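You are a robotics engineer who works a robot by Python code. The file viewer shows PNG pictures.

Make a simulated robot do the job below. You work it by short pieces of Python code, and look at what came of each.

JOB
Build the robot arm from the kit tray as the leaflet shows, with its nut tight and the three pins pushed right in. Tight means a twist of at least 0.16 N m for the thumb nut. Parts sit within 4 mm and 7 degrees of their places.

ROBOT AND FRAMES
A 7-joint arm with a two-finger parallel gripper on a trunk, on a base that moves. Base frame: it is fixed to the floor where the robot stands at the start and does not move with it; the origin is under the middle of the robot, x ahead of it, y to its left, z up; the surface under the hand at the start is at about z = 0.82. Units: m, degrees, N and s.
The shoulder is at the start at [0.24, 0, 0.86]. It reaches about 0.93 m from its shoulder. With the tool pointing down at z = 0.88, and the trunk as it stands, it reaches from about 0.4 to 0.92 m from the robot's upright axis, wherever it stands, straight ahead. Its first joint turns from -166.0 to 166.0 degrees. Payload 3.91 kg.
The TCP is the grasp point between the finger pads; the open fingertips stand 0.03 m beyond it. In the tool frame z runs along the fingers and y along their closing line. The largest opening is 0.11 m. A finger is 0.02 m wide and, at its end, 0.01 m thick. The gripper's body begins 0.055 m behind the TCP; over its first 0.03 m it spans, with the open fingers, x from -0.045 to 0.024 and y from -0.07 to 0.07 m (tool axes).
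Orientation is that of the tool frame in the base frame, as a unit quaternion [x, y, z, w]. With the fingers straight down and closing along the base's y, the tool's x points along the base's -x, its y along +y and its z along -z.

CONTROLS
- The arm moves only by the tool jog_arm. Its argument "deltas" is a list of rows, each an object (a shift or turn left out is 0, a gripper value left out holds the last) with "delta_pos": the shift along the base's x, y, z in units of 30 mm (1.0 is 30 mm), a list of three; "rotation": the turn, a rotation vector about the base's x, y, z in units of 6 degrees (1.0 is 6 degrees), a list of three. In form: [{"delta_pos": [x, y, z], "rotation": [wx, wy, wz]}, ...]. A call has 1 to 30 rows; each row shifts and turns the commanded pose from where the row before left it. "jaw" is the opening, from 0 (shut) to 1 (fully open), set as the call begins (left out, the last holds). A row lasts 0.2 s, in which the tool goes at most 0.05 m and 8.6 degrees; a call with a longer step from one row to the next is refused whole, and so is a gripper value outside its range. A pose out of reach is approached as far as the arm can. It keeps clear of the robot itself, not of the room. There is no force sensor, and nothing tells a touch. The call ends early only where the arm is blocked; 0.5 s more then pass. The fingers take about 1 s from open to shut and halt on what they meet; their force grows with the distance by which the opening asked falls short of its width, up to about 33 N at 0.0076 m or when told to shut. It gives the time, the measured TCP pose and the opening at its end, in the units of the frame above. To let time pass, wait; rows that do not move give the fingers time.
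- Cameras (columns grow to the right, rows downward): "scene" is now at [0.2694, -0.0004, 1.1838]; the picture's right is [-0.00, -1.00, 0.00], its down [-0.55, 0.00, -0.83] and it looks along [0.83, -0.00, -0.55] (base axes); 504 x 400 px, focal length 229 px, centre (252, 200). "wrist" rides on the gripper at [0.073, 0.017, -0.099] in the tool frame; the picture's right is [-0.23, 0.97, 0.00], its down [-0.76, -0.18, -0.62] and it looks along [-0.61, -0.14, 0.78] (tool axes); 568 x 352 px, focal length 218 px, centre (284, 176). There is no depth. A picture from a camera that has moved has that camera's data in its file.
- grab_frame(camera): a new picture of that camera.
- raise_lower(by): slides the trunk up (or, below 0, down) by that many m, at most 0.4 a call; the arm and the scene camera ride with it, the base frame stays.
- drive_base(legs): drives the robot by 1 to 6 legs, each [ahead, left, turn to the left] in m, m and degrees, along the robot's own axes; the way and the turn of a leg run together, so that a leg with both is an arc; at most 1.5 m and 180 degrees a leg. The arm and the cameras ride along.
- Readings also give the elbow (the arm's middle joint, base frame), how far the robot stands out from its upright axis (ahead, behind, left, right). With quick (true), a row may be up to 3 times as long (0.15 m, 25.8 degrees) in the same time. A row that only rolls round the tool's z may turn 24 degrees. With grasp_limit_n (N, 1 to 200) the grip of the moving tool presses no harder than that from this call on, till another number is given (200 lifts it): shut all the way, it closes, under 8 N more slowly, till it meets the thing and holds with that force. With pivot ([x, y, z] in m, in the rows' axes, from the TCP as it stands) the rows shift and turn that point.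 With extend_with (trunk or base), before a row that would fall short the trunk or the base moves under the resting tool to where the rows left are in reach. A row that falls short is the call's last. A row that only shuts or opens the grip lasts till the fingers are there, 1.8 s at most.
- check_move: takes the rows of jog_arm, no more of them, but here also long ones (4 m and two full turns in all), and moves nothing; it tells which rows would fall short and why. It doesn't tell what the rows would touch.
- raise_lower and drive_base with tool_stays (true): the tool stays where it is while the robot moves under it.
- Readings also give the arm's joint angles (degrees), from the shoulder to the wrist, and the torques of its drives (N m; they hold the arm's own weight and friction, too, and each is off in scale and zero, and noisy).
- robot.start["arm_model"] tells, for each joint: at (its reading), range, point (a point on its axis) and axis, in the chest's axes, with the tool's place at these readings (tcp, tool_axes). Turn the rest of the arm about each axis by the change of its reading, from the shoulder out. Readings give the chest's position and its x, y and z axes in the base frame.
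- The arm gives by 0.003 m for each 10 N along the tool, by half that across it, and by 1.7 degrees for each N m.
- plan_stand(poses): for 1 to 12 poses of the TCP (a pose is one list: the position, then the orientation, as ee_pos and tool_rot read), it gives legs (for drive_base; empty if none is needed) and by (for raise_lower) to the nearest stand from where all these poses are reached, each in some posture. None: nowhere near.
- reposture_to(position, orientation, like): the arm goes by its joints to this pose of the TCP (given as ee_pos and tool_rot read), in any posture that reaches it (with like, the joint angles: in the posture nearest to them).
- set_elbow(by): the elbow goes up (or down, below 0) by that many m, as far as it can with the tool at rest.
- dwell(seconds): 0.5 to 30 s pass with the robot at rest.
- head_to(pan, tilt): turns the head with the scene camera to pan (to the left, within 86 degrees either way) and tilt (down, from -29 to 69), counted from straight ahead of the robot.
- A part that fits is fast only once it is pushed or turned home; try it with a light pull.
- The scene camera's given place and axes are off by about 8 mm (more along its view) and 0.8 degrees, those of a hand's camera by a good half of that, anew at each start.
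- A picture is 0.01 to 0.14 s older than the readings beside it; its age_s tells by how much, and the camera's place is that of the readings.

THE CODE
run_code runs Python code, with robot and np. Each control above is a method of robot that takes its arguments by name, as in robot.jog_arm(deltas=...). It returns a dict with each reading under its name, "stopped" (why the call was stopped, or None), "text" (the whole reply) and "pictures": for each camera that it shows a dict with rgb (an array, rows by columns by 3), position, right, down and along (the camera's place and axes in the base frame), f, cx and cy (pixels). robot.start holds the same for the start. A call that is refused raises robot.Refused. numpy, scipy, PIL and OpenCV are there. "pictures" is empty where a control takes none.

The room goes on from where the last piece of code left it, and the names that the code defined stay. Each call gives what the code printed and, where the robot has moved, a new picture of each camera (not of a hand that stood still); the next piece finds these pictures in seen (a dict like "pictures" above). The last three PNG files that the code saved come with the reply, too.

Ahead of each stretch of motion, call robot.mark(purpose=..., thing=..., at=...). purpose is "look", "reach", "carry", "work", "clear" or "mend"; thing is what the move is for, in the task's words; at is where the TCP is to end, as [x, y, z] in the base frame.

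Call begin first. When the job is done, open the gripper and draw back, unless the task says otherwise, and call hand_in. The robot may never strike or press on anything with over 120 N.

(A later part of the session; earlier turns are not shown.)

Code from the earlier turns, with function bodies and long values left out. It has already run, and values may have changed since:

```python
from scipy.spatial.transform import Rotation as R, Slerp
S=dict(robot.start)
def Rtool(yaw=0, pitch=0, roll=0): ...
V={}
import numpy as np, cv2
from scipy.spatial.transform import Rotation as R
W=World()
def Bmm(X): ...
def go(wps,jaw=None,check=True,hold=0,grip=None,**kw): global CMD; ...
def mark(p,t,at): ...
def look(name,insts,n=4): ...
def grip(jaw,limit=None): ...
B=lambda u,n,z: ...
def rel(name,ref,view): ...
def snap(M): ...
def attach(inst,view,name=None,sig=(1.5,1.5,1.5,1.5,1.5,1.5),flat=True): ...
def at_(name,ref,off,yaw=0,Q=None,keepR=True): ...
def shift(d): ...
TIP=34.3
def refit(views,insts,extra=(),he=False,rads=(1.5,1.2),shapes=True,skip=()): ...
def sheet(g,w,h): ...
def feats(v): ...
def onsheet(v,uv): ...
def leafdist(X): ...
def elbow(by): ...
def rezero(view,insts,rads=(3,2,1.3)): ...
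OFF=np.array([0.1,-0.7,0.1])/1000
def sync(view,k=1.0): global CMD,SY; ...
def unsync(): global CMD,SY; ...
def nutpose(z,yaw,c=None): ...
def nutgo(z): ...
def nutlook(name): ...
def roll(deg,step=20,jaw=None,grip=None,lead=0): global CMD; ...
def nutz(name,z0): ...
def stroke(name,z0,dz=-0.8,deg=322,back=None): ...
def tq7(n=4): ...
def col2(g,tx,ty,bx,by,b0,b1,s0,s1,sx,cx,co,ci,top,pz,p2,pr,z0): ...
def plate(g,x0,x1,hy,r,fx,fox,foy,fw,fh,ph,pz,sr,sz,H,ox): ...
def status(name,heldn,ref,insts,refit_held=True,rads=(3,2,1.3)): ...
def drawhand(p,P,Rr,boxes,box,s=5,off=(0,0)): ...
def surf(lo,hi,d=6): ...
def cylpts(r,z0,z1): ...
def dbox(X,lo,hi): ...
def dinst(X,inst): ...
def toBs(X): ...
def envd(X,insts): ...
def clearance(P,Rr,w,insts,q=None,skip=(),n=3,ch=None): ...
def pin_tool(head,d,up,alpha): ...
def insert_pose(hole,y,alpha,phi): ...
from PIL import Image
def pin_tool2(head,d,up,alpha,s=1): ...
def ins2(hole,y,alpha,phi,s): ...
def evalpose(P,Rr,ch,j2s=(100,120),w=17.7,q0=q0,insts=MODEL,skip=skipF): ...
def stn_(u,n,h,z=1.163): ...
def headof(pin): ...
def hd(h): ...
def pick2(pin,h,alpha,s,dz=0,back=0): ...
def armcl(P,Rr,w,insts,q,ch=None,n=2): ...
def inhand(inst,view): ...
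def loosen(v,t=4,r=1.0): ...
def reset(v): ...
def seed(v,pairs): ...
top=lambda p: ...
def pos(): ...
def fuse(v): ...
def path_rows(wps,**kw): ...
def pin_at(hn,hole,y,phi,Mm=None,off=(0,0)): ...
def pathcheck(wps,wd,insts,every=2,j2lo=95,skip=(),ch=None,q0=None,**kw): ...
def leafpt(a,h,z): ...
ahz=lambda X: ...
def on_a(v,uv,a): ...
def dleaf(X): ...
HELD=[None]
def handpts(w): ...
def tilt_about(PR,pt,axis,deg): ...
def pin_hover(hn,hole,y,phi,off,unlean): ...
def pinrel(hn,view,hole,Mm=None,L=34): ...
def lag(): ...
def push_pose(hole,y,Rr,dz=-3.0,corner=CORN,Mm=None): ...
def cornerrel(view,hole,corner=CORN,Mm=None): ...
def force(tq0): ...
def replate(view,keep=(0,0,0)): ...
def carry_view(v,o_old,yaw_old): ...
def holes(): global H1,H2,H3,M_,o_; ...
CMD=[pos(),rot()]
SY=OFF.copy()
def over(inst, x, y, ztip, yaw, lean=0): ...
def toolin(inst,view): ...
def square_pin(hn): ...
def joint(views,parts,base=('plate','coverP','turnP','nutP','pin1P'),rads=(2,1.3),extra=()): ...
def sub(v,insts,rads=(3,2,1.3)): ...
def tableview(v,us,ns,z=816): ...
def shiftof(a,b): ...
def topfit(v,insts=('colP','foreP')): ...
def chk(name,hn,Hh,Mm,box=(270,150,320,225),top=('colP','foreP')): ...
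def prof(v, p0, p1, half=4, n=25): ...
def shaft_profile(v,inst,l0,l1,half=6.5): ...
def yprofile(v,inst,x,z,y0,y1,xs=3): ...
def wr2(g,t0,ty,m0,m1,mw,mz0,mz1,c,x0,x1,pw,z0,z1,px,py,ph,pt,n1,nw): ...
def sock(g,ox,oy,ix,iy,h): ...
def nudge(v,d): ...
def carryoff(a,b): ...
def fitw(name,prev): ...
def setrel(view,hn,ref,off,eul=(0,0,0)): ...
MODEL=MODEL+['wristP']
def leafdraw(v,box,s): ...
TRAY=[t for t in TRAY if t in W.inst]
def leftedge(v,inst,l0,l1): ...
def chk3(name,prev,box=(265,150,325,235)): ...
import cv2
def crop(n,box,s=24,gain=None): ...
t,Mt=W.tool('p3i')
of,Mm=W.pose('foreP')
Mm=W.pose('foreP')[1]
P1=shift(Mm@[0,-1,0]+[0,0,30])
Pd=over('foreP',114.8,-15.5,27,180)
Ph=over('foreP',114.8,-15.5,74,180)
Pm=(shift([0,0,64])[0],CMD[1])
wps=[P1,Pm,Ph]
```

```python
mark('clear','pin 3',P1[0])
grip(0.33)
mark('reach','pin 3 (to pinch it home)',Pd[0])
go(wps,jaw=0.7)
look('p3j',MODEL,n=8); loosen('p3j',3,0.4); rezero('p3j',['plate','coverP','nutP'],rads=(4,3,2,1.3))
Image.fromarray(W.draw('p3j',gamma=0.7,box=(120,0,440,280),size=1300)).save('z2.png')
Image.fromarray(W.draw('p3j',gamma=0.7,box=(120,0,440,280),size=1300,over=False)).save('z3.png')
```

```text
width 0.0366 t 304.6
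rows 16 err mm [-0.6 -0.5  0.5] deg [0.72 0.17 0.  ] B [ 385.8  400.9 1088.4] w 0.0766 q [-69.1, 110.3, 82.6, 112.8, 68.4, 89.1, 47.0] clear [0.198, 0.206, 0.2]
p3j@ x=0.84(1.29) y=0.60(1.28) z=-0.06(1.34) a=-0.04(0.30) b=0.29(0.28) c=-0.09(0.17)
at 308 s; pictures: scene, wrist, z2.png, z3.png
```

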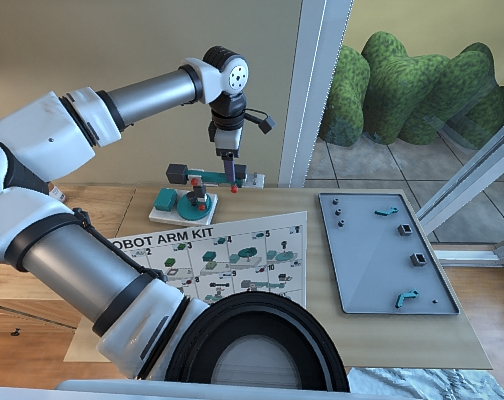

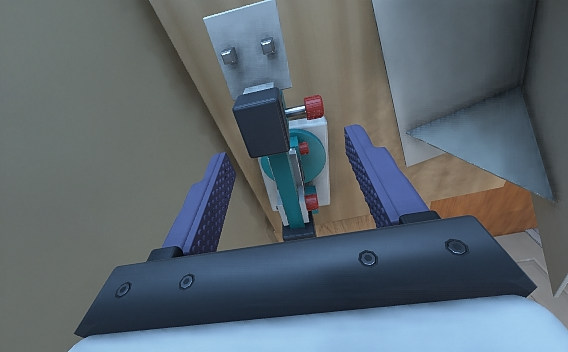

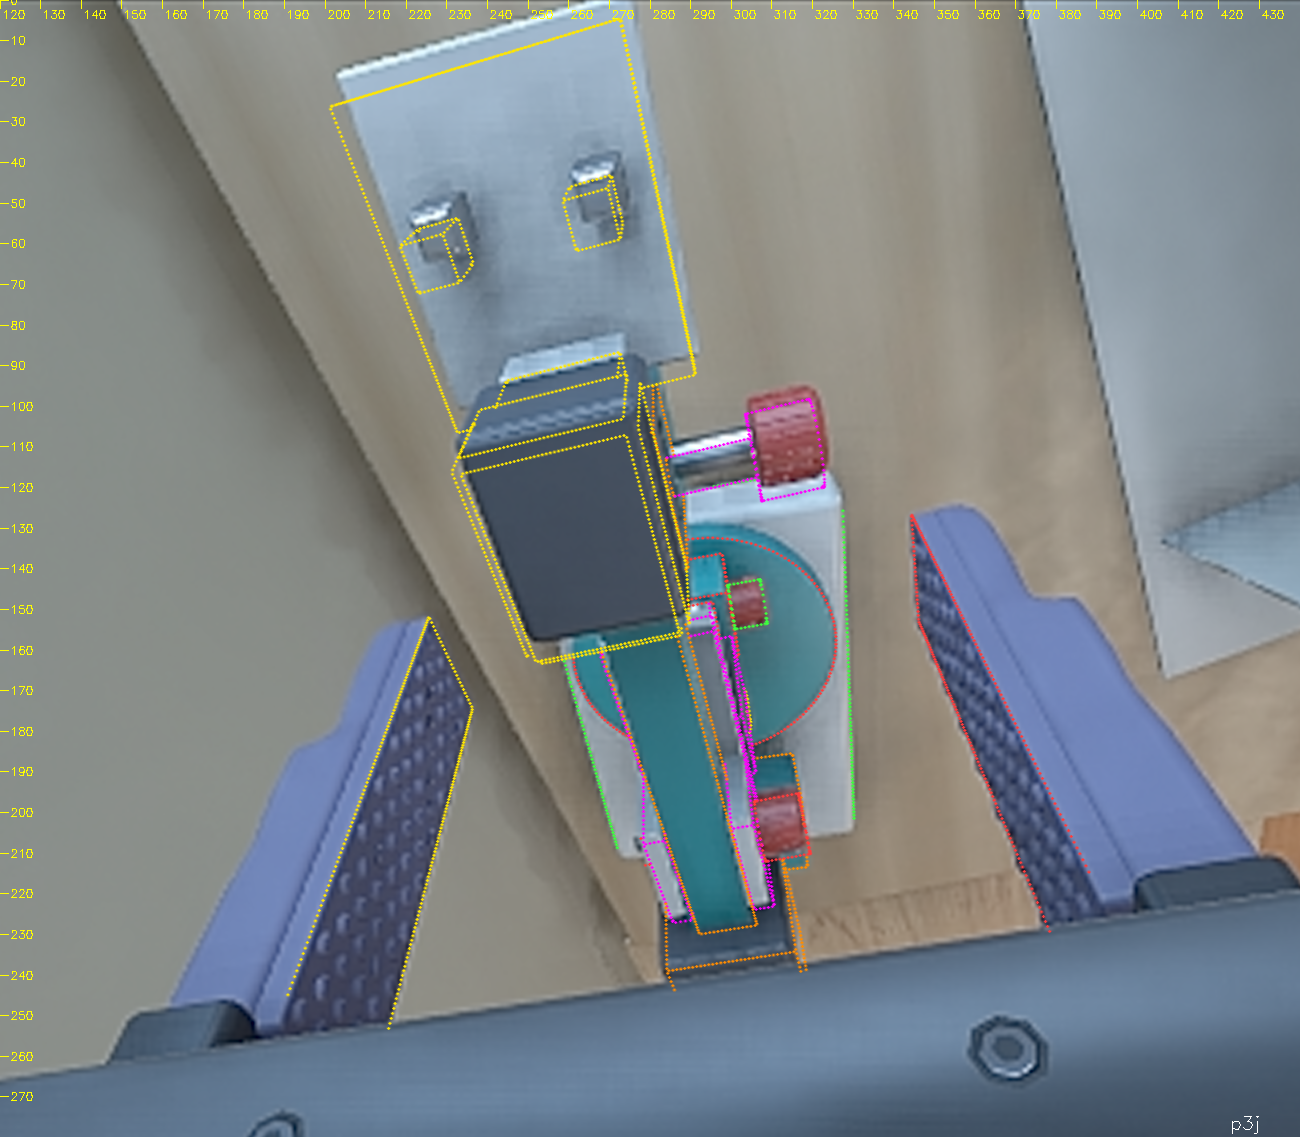

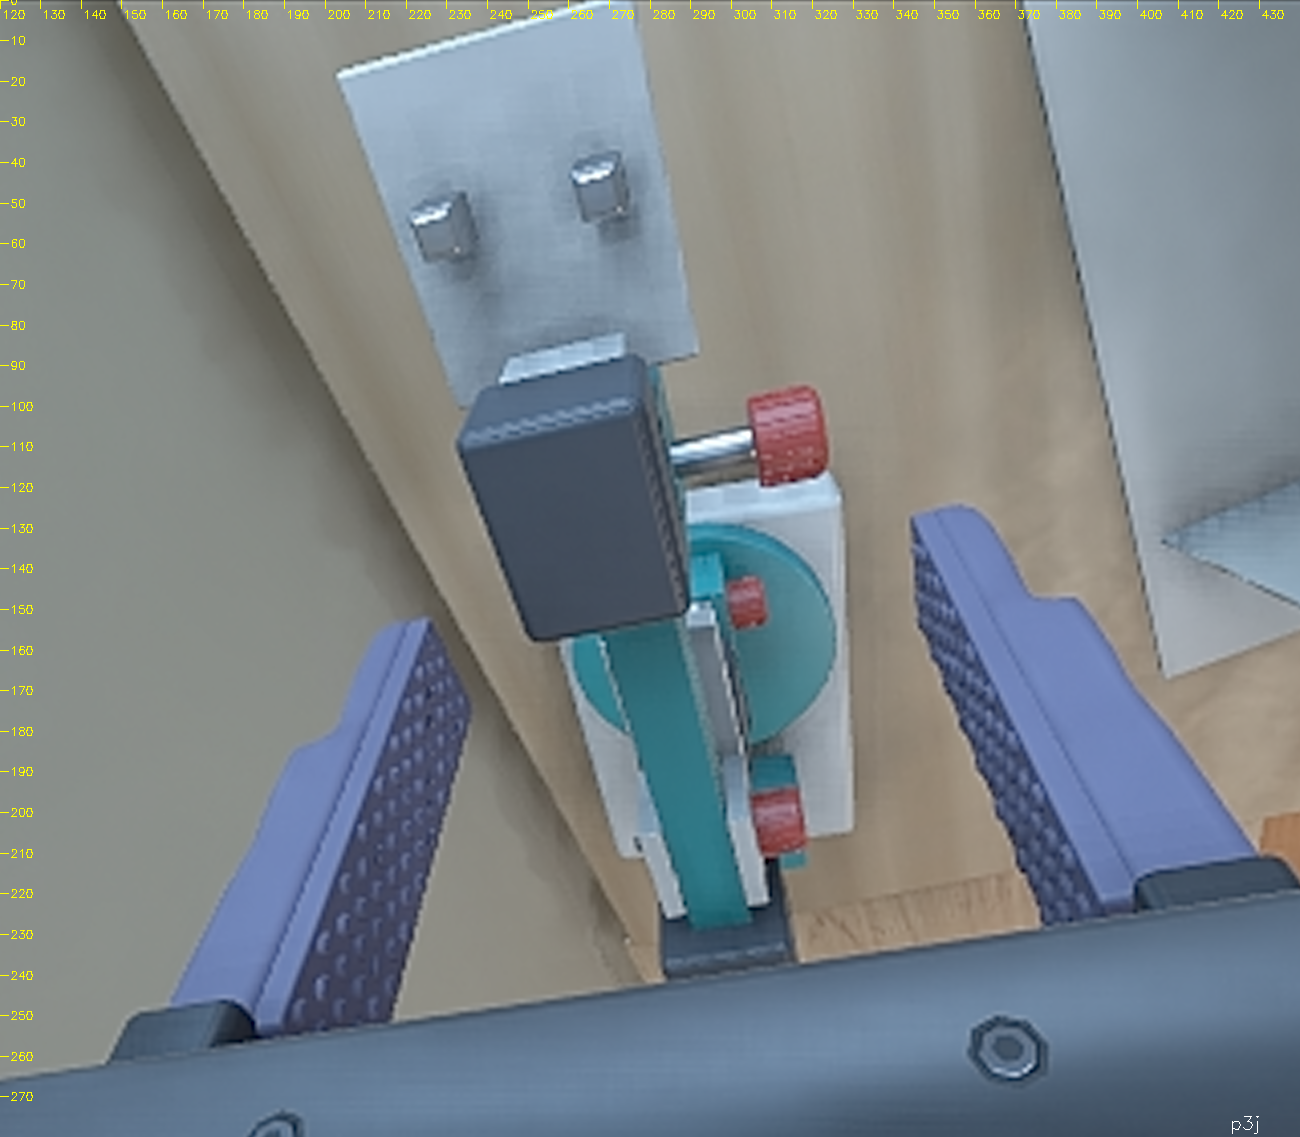

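```python
W.show('p3j@')
print({k:W.prior.get(k) for k in W.p if k.startswith(('wristP:','foreP:','colP:'))})
PLAY=['colP:rx','colP:ry','colP:yaw','foreP:yaw','foreP:ry','foreP:rx','wristP:rx','wristP:ry','wristP:yaw']
def playfit(v,insts=('plate','coverP','nutP','turnP','pin1P','colP','foreP','pin2P','wristP','pin3P'),extra=(),rads=((8,6,4),(4,3,2),(2,1.3)),s=1.0):
    sv=dict(W.prior)
    for k,s_ in (('colP:rx',1.),('colP:ry',1.),('colP:yaw',1.5),('foreP:yaw',1.),('foreP:ry',1.),('foreP:rx',1.),('wristP:rx',1.),('wristP:ry',1.5),('wristP:yaw',1.5)): W.prior[k]=(0,s_*s)
    for r_ in rads: W.fit([(v,i) for i in insts],[v+'@','turnP:yaw']+PLAY+list(extra),rads=r_,verbose=False)
    W.prior.update(sv); holes(); W.show(v+'@')
    print({k:round(float(W.p[k]),2) for k in ['turnP:yaw']+PLAY+[e for e in extra if e in W.p]})
bak=dict(W.p)
loosen('p3j',2,0.3)
playfit('p3j',extra=['pin3P:y'])
print(toolin('foreP','p3j'), W.last if not hasattr(W.last,'__len__') else '')
Image.fromarray(W.draw('p3j',gamma=0.7,box=(180,0,360,250),size=1300)).save('z2.png')
```

```text
p3j@ x=0.84(1.29) y=0.60(1.28) z=-0.06(1.34) a=-0.04(0.30) b=0.29(0.28) c=-0.09(0.17)
{'colP:x': (33.6, 0.3), 'colP:y': (0.3, 0.3), 'colP:z': (13.8, 0.3), 'colP:rx': (0, 0.7), 'colP:ry': (0, 0.8), 'colP:yaw': (0, 0.8), 'foreP:x': (0.1, 0.3), 'foreP:y': (0.1, 0.2), 'foreP:z': (117.8, 0.3), 'foreP:rx': (0, 0.3), 'foreP:ry': (0, 0.4), 'foreP:yaw': (0.0, 0.5), 'wristP:x': (114.9, 0.4), 'wristP:y': (0.0, 0.25), 'wristP:z': (5.2, 0.6), 'wristP:rx': (0.0, 0.7), 'wristP:ry': (1.0, 0.7), 'wristP:yaw': (0.0, 1.0)}
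p3j@ x=0.54(0.91) y=0.68(0.75) z=-1.34(0.42) a=0.10(0.18) b=0.27(0.20) c=-0.10(0.13)
{'turnP:yaw': 3.16, 'colP:rx': -0.12, 'colP:ry': 0.95, 'colP:yaw': -0.62, 'foreP:yaw': 0.85, 'foreP:ry': -0.75, 'foreP:rx': -0.25, 'wristP:rx': 2.26, 'wristP:ry': 0.33, 'wristP:yaw': 0.13, 'pin3P:y': -32.44}
(array([110.19, -13.99,  74.34]), array([-0.19,  0.26,  0.86]))
at 308 s; pictures: z2.png
```

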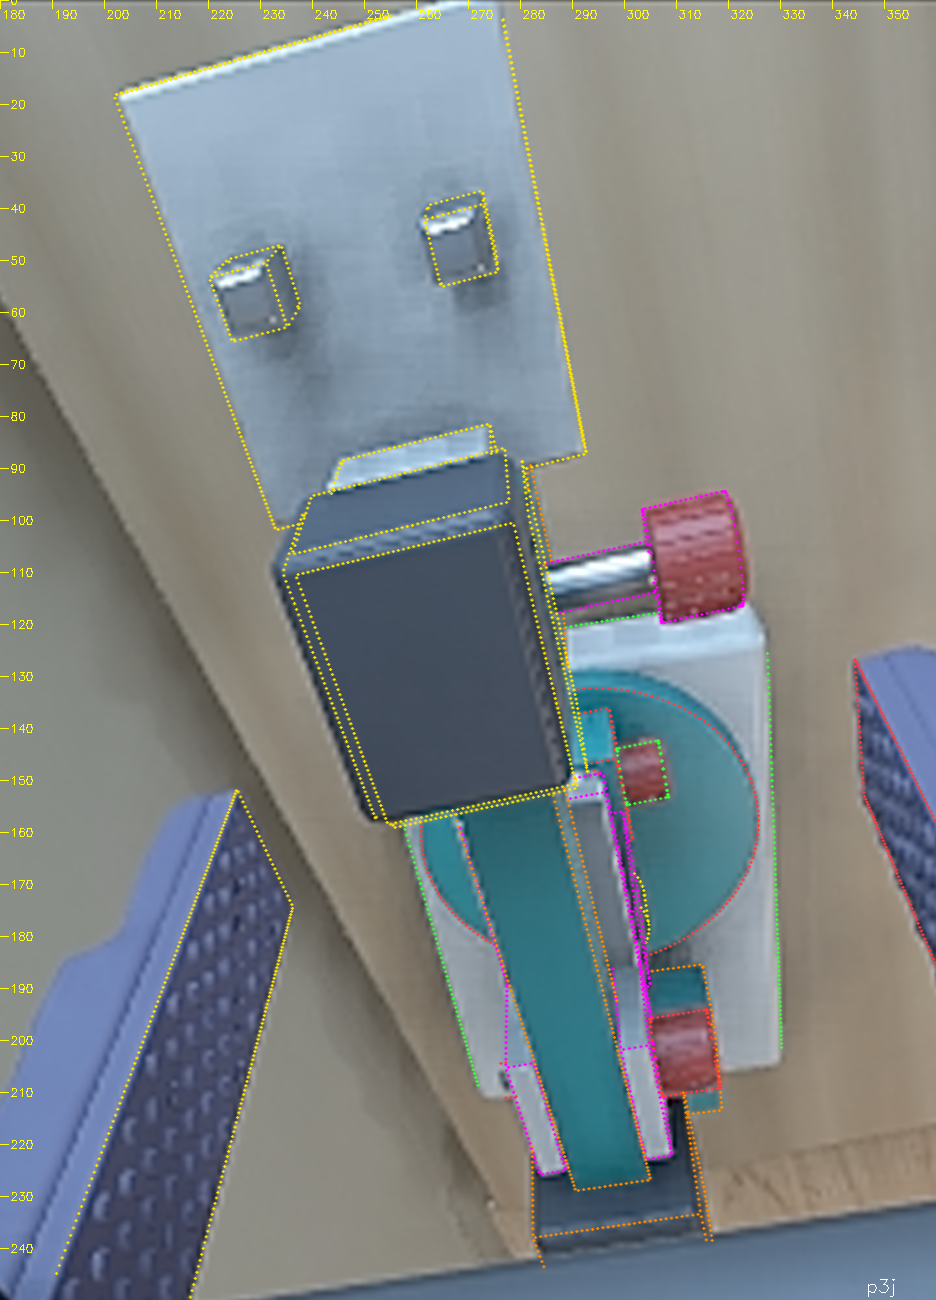

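```python
W.p['wristP:rx']=0.5
op,Mp=W.pose('plate'); holes(); h=Mp.T@(H3-op); print('socket in plate frame',np.round(h,1), 'turn axis', np.round(Mp.T@(W.pose('turnP')[0]-op),1))
sync('p3j',0.8)
Pd=over('plate',h[0],-6.6,h[2]+4.6,180)
print(clearance(*Pd,77,MODEL,n=6))
Pq=(Pd[0]+[0,0,0.030],Pd[1])
go([Pq,Pd],v=0.02)
look('p3k',MODEL,n=8); loosen('p3k',2,0.3); carryoff('p3j','p3k'); playfit('p3k',extra=['pin3P:y'],rads=((3,2),(2,1.3)))
print(toolin('foreP','p3k'))
Image.fromarray(W.draw('p3k',gamma=0.7,box=(170,30,400,270),size=1300)).save('z2.png')
```

```text
socket in plate frame [151.    9.9 154. ] turn axis [ 0.9  0.1 -0.2]
offset [ 0.17 -0.3  -0.83] [ 0.79  0.41 -0.07]
[(6, 'fing', 'foreP'), (6, 'fing', 'wristP'), (9, 'fing', 'pin3P'), (48, 'fing', 'colP'), (53, 'body', 'wristP'), (55, 'side', 'wristP')]
rows 4 err mm [-0.4 -0.8  0.8] deg [-0.04 -0.25 -0.29] B [ 388.7  397.9 1040.7] w 0.0766 q [-68.9, 106.6, 86.9, 116.1, 73.8, 85.3, 49.4] clear [0.179, 0.177, 0.181]
p3k@ x=-0.45(0.73) y=0.57(0.59) z=0.70(0.44) a=0.12(0.18) b=0.03(0.19) c=0.06(0.13)
{'turnP:yaw': 2.69, 'colP:rx': 0.17, 'colP:ry': 1.15, 'colP:yaw': -0.03, 'foreP:yaw': 0.41, 'foreP:ry': -1.1, 'foreP:rx': -0.85, 'wristP:rx': 0.28, 'wristP:ry': 0.42, 'wristP:yaw': -0.03, 'pin3P:y': -32.78}
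(array([114.05, -15.84,  28.47]), array([ 0.9 ,  0.  , -3.29]))
at 309 s; pictures: scene, wrist, z2.png
```

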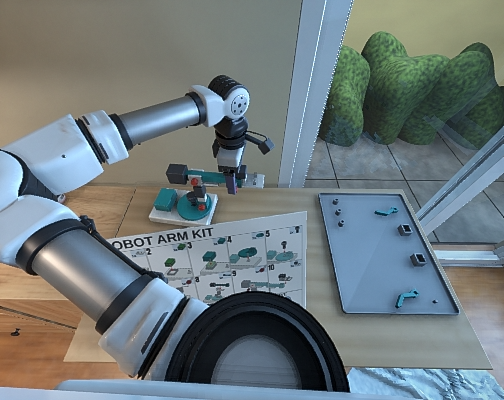

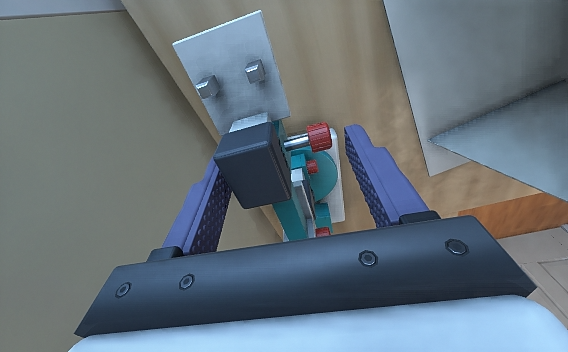

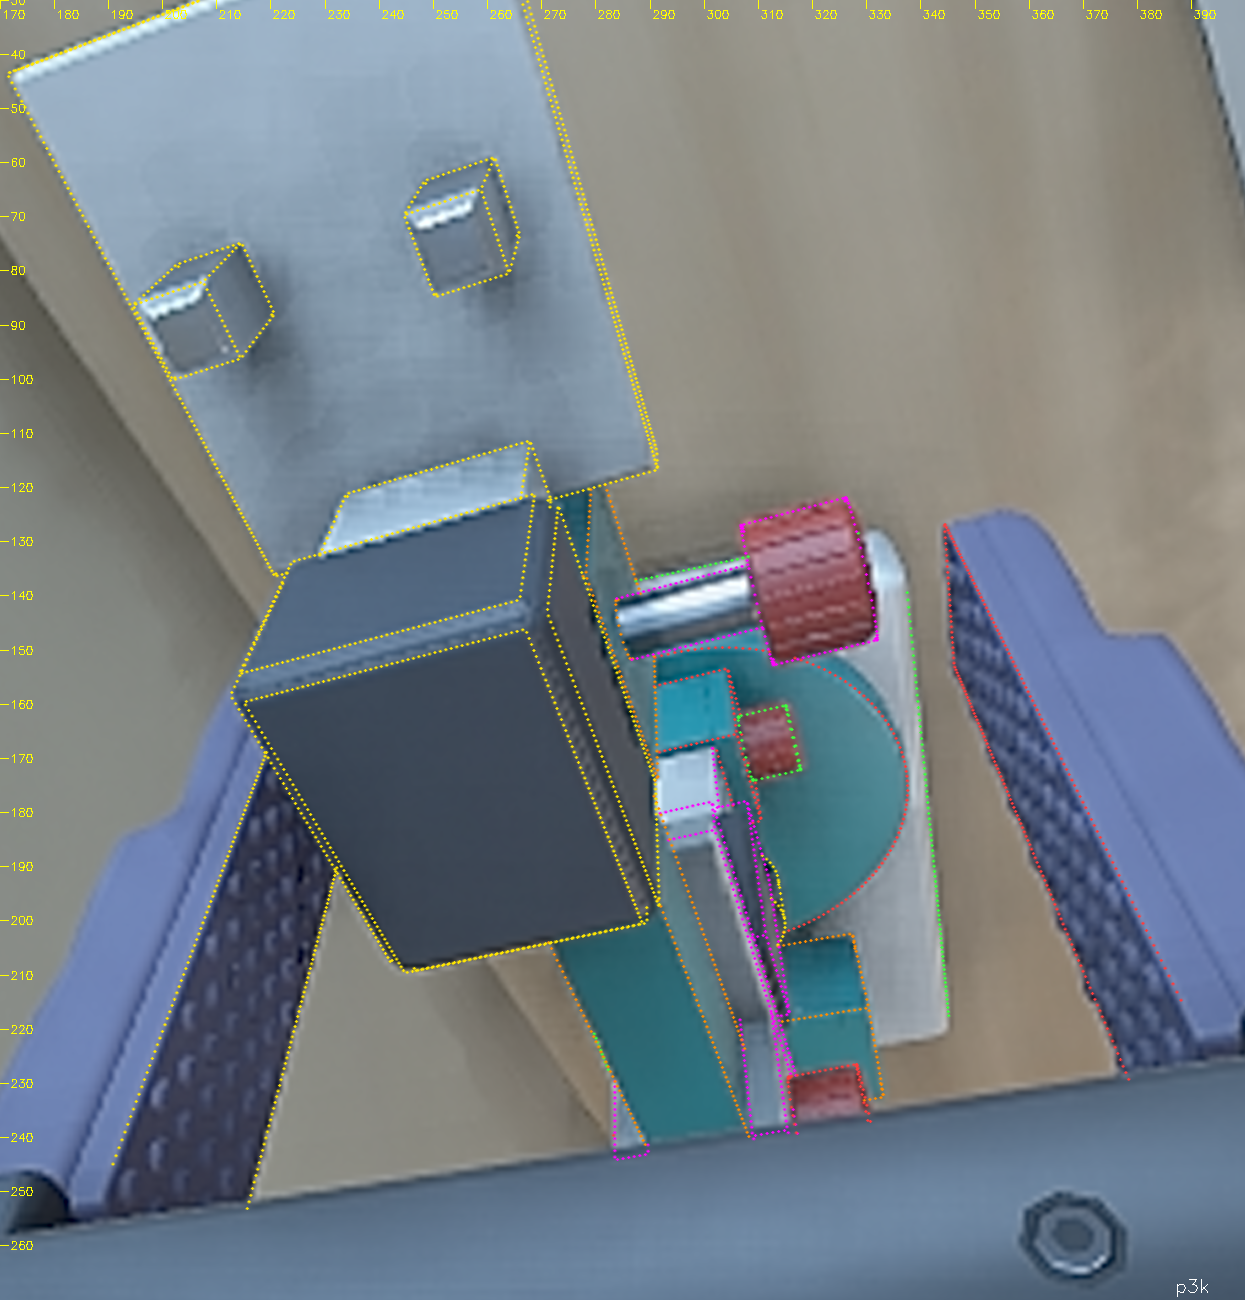

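```python
Mm=W.pose('foreP')[1]
go([shift(Mm@[0.6,0,-1.4])],v=0.003)
mark('work','pin 3',CMD[0])
grip(0.0,200)
look('p3l',MODEL,n=8); loosen('p3l',1.5,0.3); carryoff('p3k','p3l')
W.p['pin3P:y']=-15.6; W.p['turnP:yaw']=2.0; W.p['colP:yaw']=-1.8; W.p['foreP:yaw']=-0.5
playfit('p3l',extra=['pin3P:y'],rads=((6,4,3),(3,2),(2,1.3)))
print(toolin('foreP','p3l'),S['width'])
Image.fromarray(W.draw('p3l',gamma=0.7,box=(170,30,400,270),size=1300)).save('z2.png')
```

```text
rows 2 err mm [-0.7  0.9  0.8] deg [-0.04 -0.25 -0.29] B [ 387.6  398.3 1039.3] w 0.0766 q [-68.9, 106.5, 87.0, 116.2, 73.9, 85.2, 49.3] clear [0.178, 0.176, 0.181]
width 0.0436 t 315.1
p3l@ x=-0.63(0.85) y=0.93(0.70) z=0.62(0.51) a=0.07(0.19) b=0.18(0.22) c=0.08(0.19)
{'turnP:yaw': 0.92, 'colP:rx': 0.83, 'colP:ry': 0.96, 'colP:yaw': -0.42, 'foreP:yaw': -0.18, 'foreP:ry': -0.98, 'foreP:rx': 0.45, 'wristP:rx': 0.94, 'wristP:ry': 0.39, 'wristP:yaw': 0.03, 'pin3P:y': -16.11}
(array([115.01,  -6.92,  27.87]), array([-1.37,  0.03, -0.23])) 0.0436
at 319 s; pictures: scene, wrist, z2.png
```

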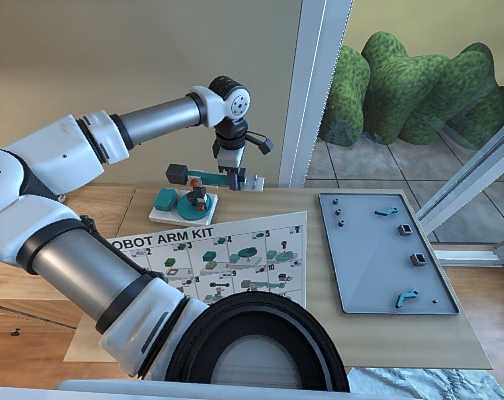

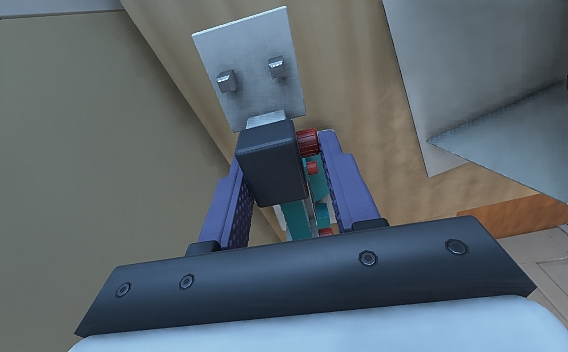

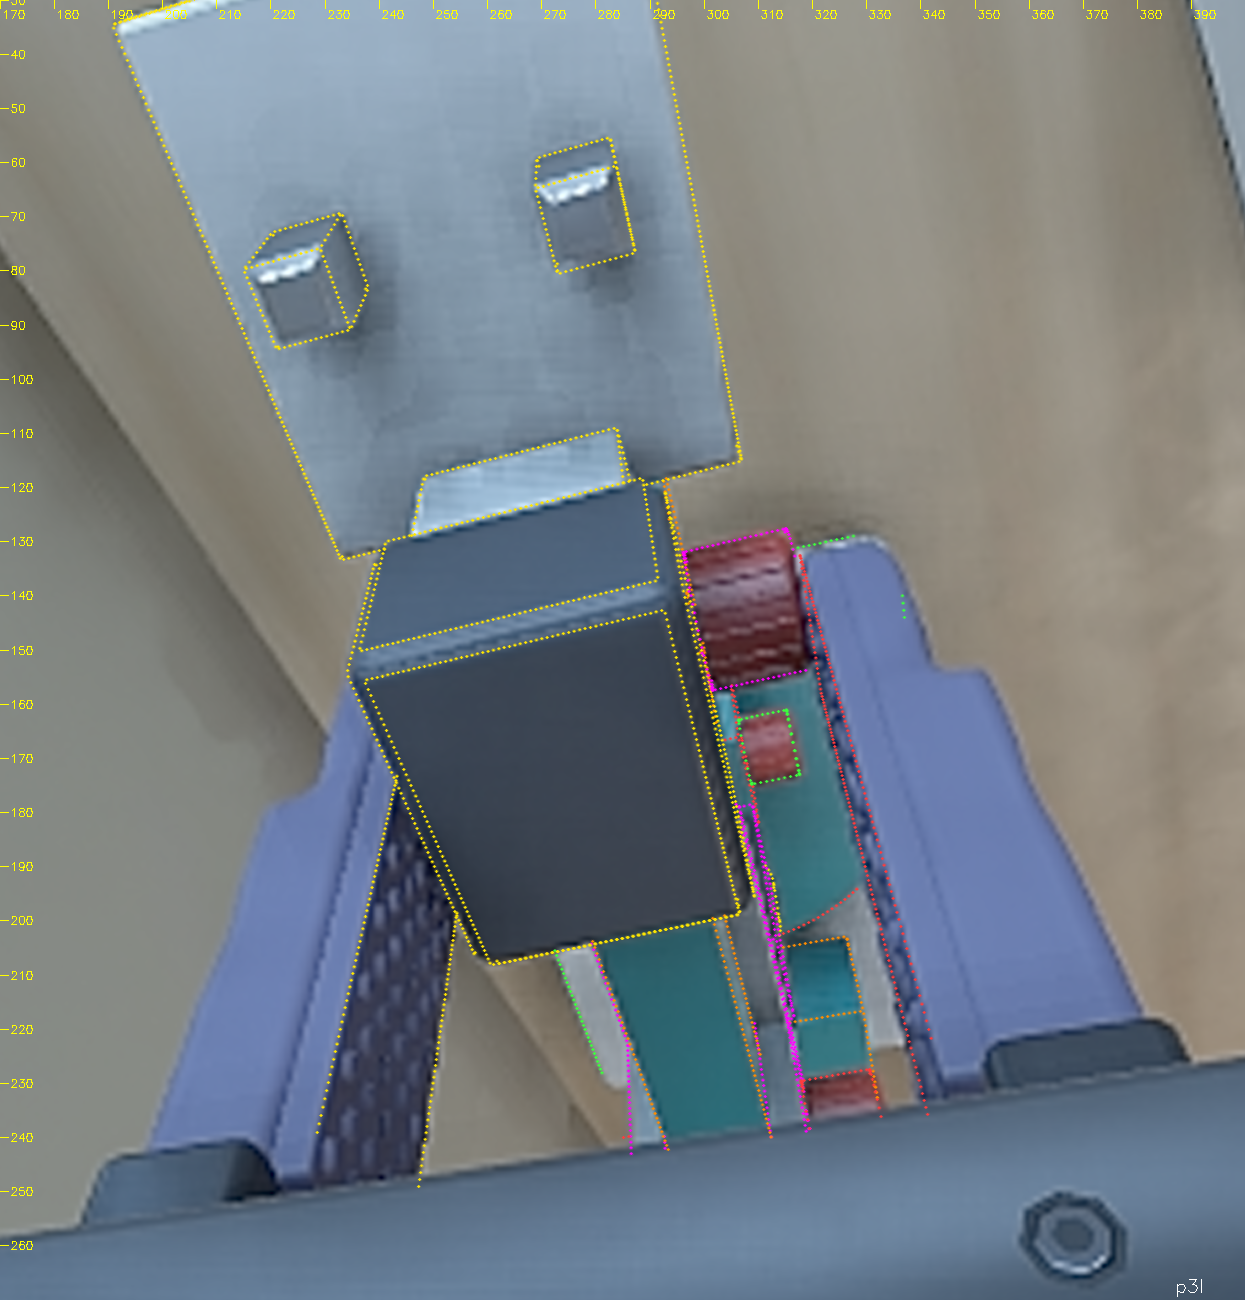

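```python
print(list(V.keys())[:-60])
print({k:round(float(v),2) for k,v in W.p.items() if k.startswith('claw')})
print(W.inst['claw1'],W.inst['claw2'])
import os
print([f for f in os.listdir('.') if f.endswith('.png') and not f[0].isdigit()][:60] if len(os.listdir('.'))<2000 else 'many')
```

```text
['L1', 'S_L1', 'L2', 'S_L2', 'L3', 'S_L3', 'W4', 'S4', 'W5', 'W6', 'S6', 'W7', 'S7', 'B1', 'B2', 'B3', 'P1', 'P2', 'P3', 'P4', 'P5', 'P6', 'P7', 'P8', 'C1', 'C2', 'C3', 'C4', 'C5', 'C6', 'C7', 'T1', 'T2', 'T3', 'T4', 'T5', 'T6', 'T7', 'N1', 'N2', 'N3', 'N4', 'N5', 'N6', 'N7', 'N8', 'N9', 'N10', 'N11', 'N12', 'N13', 'N14', 'K1', 'K2', 'K3', 'K4', 'K5', 'K6', 'K7', 'SK7', 'p1a', 'p1b']
{'claw.ho': 8.22, 'claw.hi': 4.28, 'claw.h': 13.51, 'claw.bx': 35.44, 'claw.by': 10.78, 'claw.tx': 66.47, 'claw.ty': -4.41, 'claw.w': 8.38, 'claw.y0': -4.27, 'claw1:x': 991.98, 'claw1:y': -723.96, 'claw1:z': 820.03, 'claw1:rx': 0.0, 'claw1:ry': 0.0, 'claw1:yaw': 142.58, 'claw2:x': 1262.09, 'claw2:y': -649.91, 'claw2:z': 820.18, 'claw2:rx': 0.0, 'claw2:ry': 0.0, 'claw2:yaw': 126.7}
{'shape': 'claw', 'parent': 'world', 'R0': array([[ 1.,  0.,  0.],
       [ 0., -1.,  0.],
       [ 0.,  0.,  1.]])} {'shape': 'claw', 'parent': 'world', 'R0': array([[1., 0., 0.],
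       [0., 1., 0.],
       [0., 0., 1.]])}
['k1.png', 's3.png', 'r3.png', 'n3.png', 'k3.png', 'n4.png', 's0.png', 'r1.png', 'k4.png', 'n9.png', 't7.png', 'a.png', 'n14.png', 'c.png', 'L1.png', 'h.png', 's2.png', 'n1.png', 'z3.png', 'h2.png', 's1.png', 'wrist_now.png', 'n8.png', 'z.png', 'n11.png', 'scene_now.png', 'k7.png', 'r2.png', 'z2.png', 'sim.png', 'b.png']
at 319 s; pictures: none, as the robot has not moved
```

```python
ims=[np.array(Image.fromarray(V[n]['rgb']).resize((852,528),Image.BICUBIC)) for n in ('L1','L2','L3','W4')]
Image.fromarray(np.vstack([np.hstack(ims[:2]),np.hstack(ims[2:])])).save('z2.png')
res=[]
for n in V:
    if n not in W.views: continue
    try:
        for c in ('claw1','claw2'):
            o,M=W.pose(c); X=o+M@[25,0,10]; uv=np.array(W.project(n,X[None]))[0] if True else 0
            d=np.linalg.norm(np.array(V[n]['position'])*1000-X)
            if 0<uv[0]<560 and 0<uv[1]<350: res.append((round(d),c,n,np.round(uv[:2]).tolist()))
    except Exception as e: err=e
print(sorted(res)[:30]); print(err if 'err' in dir() else '')
```

```text
[(185, 'claw1', 'B2', [128.0, 151.0]), (185, 'claw1', 'B3', [127.0, 151.0]), (190, 'claw1', 'N3', [193.0, 138.0]), (193, 'claw1', 'N2', [191.0, 136.0]), (210, 'claw2', 'C2', [176.0, 200.0]), (210, 'claw2', 'C3', [175.0, 200.0]), (242, 'claw1', 'N1', [216.0, 108.0]), (242, 'claw2', 'p1b', [541.0, 126.0]), (243, 'claw2', 'p1c', [542.0, 129.0]), (245, 'claw1', 'B1', [175.0, 111.0]), (246, 'claw2', 'K2', [236.0, 15.0]), (251, 'claw1', 'w2', [242.0, 226.0]), (251, 'claw1', 'w3', [242.0, 226.0]), (262, 'claw2', 'C1', [197.0, 156.0]), (263, 'claw2', 'p1d', [513.0, 154.0]), (277, 'claw1', 'w4', [247.0, 201.0]), (281, 'claw2', 'p1a', [483.0, 117.0]), (289, 'claw2', 'T1', [18.0, 44.0]), (297, 'claw1', 'w1', [253.0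, 215.0]), (300, 'claw2', 'K1', [245.0, 12.0]), (381, 'claw1', 'K2', [272.0, 226.0]), (407, 'claw1', 'W6', [323.0, 104.0]), (408, 'claw1', 'W5', [279.0, 112.0]), (411, 'claw2', 'B2', [176.0, 314.0]), (412, 'claw2', 'B3', [176.0, 313.0]), (417, 'claw1', 'K1', [273.0, 203.0]), (423, 'claw1', 'W7', [379.0, 87.0]), (427, 'claw2', 'W7', [212.0, 114.0]), (442, 'claw2', 'B1', [192.0, 267.0]), (471, 'claw2', 'W6', [167.0, 129.0])]
at 319 s; pictures: z2.png
```

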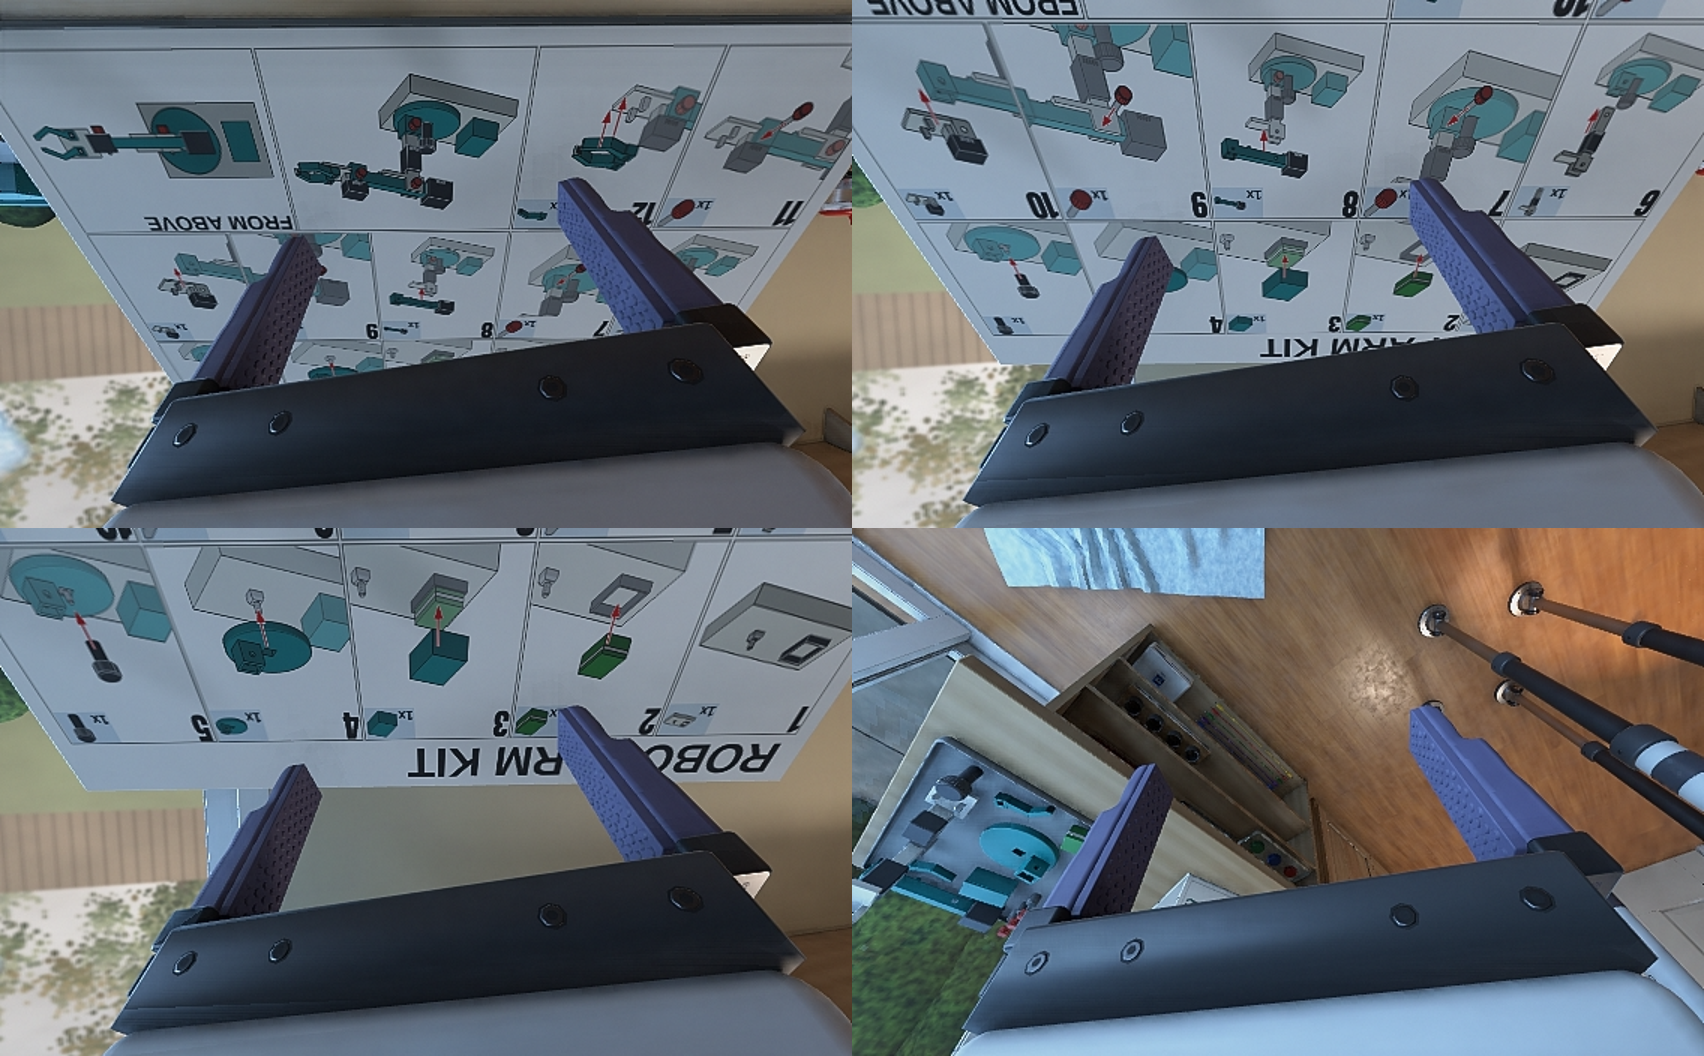

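```python
def crop2(n,box,s,flip=False):
    im=V[n].get('f32',V[n]['rgb']).astype(np.float32); x0,y0,x1,y1=box
    M=np.array([[1/s,0,x0-0.5+0.5/s],[0,1/s,y0-0.5+0.5/s]],np.float32)
    o=cv2.warpAffine(im,M,(int((x1-x0)*s),int((y1-y0)*s)),flags=cv2.INTER_CUBIC|cv2.WARP_INVERSE_MAP)
    o=(np.clip(o/np.percentile(o,99.5),0,1)**0.75*255).astype(np.uint8)
    return o[::-1,::-1] if flip else o
a=crop2('L1',(10,40,150,130),7,True); b=crop2('L1',(350,40,490,130),7,True)
Image.fromarray(np.hstack([a,b])).save('z2.png')
ims=[]
for n,c,(u,v) in (('B2','claw1',(128,151)),('N2','claw1',(191,136)),('C2','claw2',(176,200))):
    bx_=(u-55,v-55,u+55,v+55)
    ims.append(np.vstack([W.draw(n,box=bx_,gamma=0.7,size=600,over=False),W.draw(n,box=bx_,gamma=0.7,size=600)]))
Image.fromarray(np.hstack(ims)).save('z3.png')
```

```text
at 319 s; pictures: z2.png, z3.png
```

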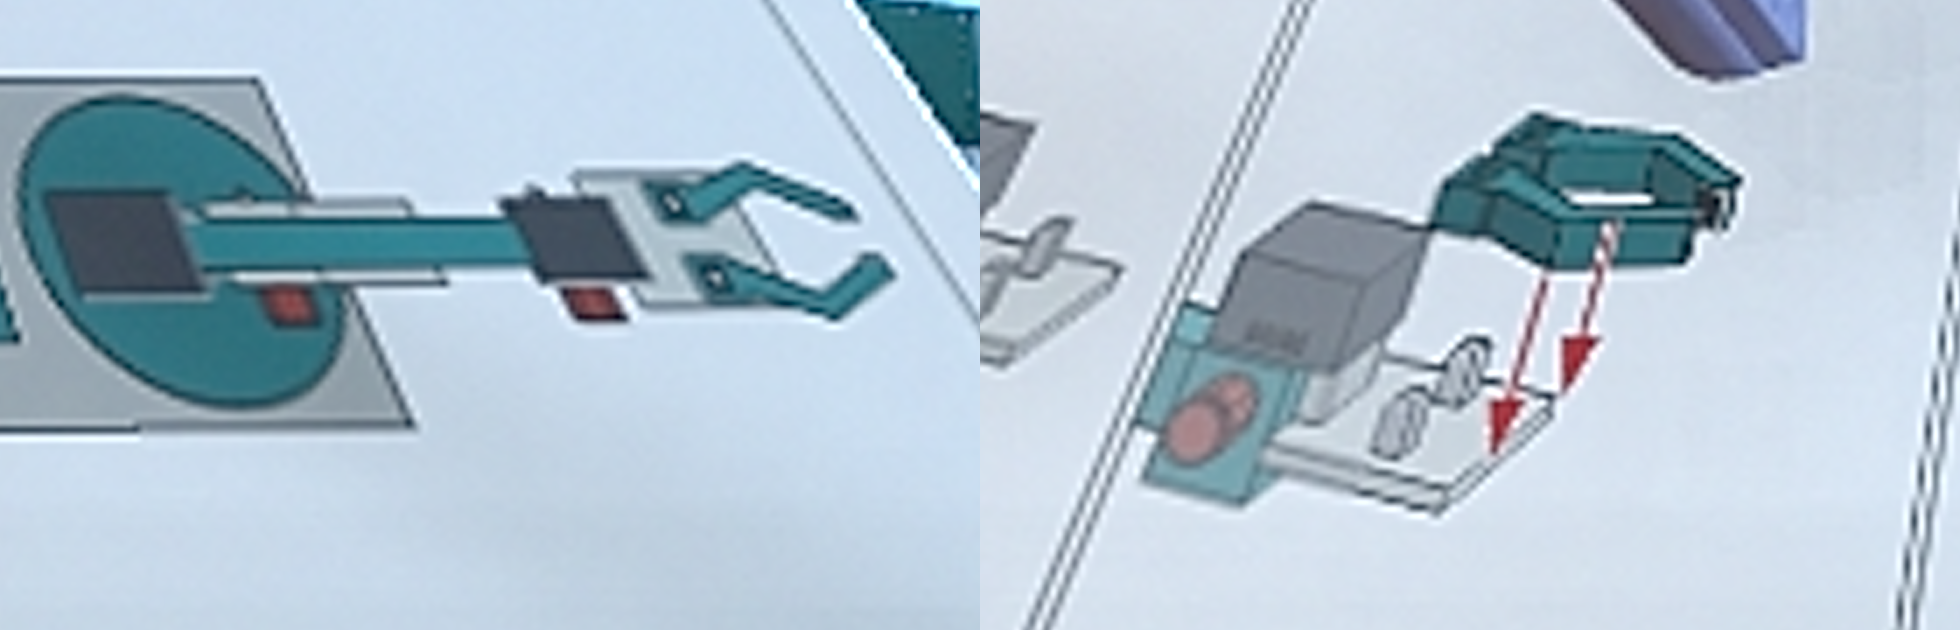

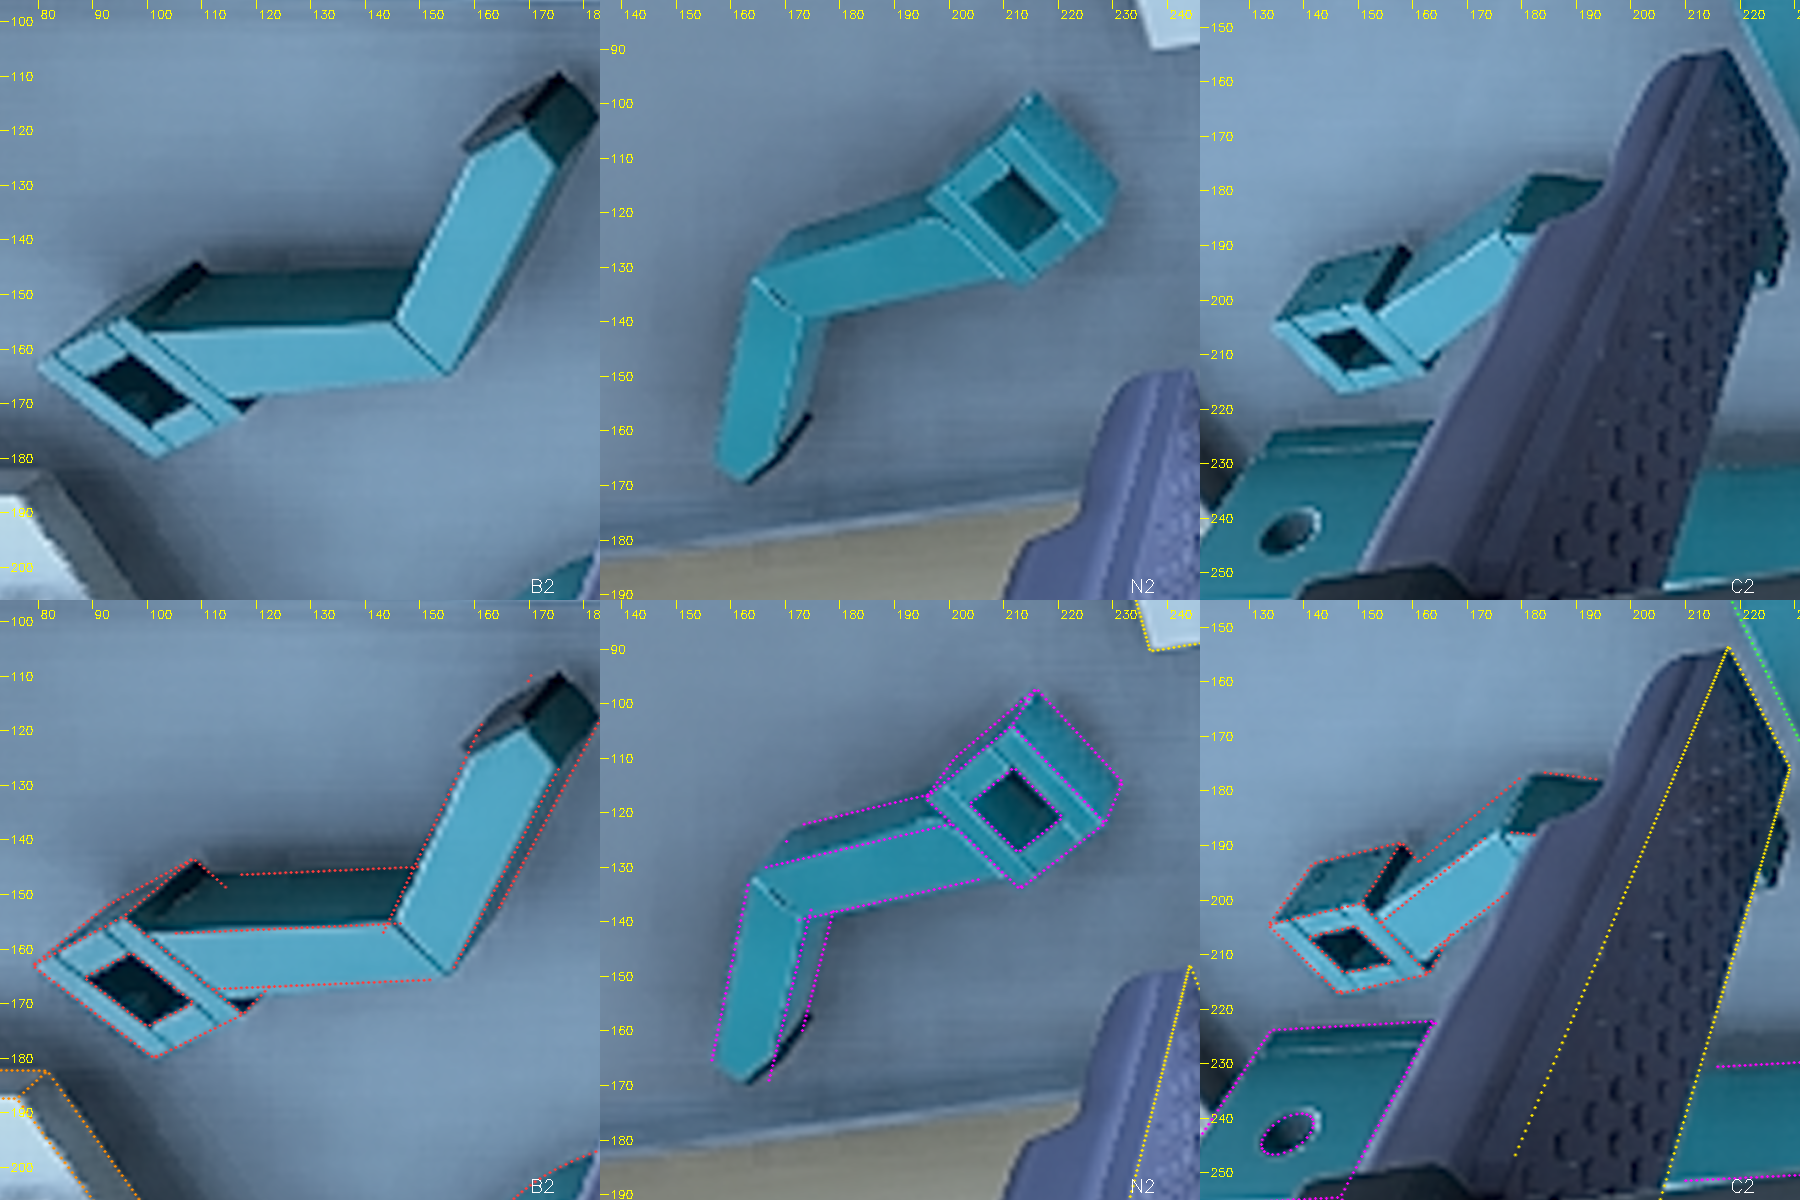

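```python
HELD[0]=None
BA=np.degrees(np.arctan2(10.78+4.27,35.44)); print(BA)
SG={'claw1':-1,'claw2':1}
def claw_at(c,ztip,s=24.5):
    o,M=W.pose(c); a=np.radians(BA); X=o+M@np.array([s*np.cos(a),-4.27+s*np.sin(a),ztip]); d=M@[np.cos(a),np.sin(a),0]
    Rr=Rtool(np.degrees(np.arctan2(d[1],d[0])),0); return (X-Rr.apply([0,0,TIP]))/1000,Rr
unsync()
G2=claw_at('claw2',2.0); Hv=claw_at('claw2',42)
print(Bmm(G2[0]*1000),Bmm(Hv[0]*1000),Bmm(claw_at('claw1',2)[0]*1000))
up=shift([0,0,62]); sl=Slerp([0,1],R.concatenate([CMD[1],Hv[1]]))
mid=(B(760,415,1090),sl(0.75))
wps=[up,mid,(Hv[0]+[0,0,0.04],Hv[1]),Hv]
rows=pathcheck(wps,60,MODEL+TRAY,every=2,blend=0.08)
print(robot.check_move(deltas=path_rows(wps+[G2],blend=0.08)[0][:30])['text'])
print(clearance(*G2,24,TRAY,n=6)); print(len(rows))
```

```text
23.009057712067396
[901.4014 427.3368 856.4792] [901.4014 427.3368 896.4792] [852.4382 155.3583 856.3287]
0 [389, 398, 1062] [-69, 108, 85, 115, 71, 87, 50] 99 | low [-67, 95, 77, 115, 80, 100, 46] 0.0 [(9, 'fing', 'wristP'), (16, 'fing', 'foreP')]
2 [433, 400, 1100] [-64, 112, 82, 113, 66, 89, 42] 97 | low [-60, 95, 71, 113, 78, 105, 36] 0.0 [(30, 'fing', 'wristP'), (56, 'fing', 'foreP')]
4 [516, 404, 1097] [-52, 115, 84, 111, 65, 86, 26] 93 | low [-48, 95, 72, 111, 78, 105, 19] 0.0 [(65, 'upper', 'leaf'), (74, 'fing', 'wristP')]
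6 [599, 408, 1095] [-39, 117, 88, 107, 64, 84, 12] 89 | low [-36, 95, 73, 107, 80, 105, 5] 0.0 [(61, 'upper', 'leaf'), (77, 'body', 'wall')]
8 [681, 411, 1092] [-26, 117, 93, 99, 63, 83, 0] 86 | low [-23, 95, 74, 99, 82, 105, -7] 0.0 [(60, 'upper', 'leaf'), (72, 'body', 'wall')]
10 [757, 416, 1074] [-13, 116, 98, 90, 64, 83, -9] 81 | low [-12, 95, 77, 90, 85, 102, -15] 0.0 [(58, 'upper', 'leaf'), (67, 'body', 'wall')]
12 [819, 420, 1026] [-2, 111, 104, 81, 67, 80, -15] 77 | low [-3, 95, 85, 82, 86, 95, -19] 0.0 [(56, 'upper', 'leaf'), (63, 'body', 'wall')]
14 [875, 425, 965] [8, 104, 109, 71, 70, 78, -19] 72 | low [6, 95, 95, 71, 83, 87, -21] 0.0 [(52, 'upper', 'leaf'), (59, 'body', 'wall')]
16 [901, 427, 907] [14, 98, 112, 63, 73, 75, -20] 61 | low [13, 95, 106, 64, 78, 78, -21] 0.0 [(34, 'fing', 'chold'), (43, 'fing', 'claw2')]
17 [901, 427, 896] [14, 97, 112, 63, 73, 74, -20] 57 | low [13, 95, 108, 63, 77, 76, -20] 0.0 [(26, 'fing', 'chold'), (34, 'fing', 'claw2')]
every row is in reach
[(1, 'fing', 'table'), (4, 'fing', 'claw2'), (31, 'fing', 'chold'), (40, 'fing', 'rim'), (57, 'body', 'wall'), (61, 'cam', 'wall')]
18
at 322 s; pictures: scene, wrist
```

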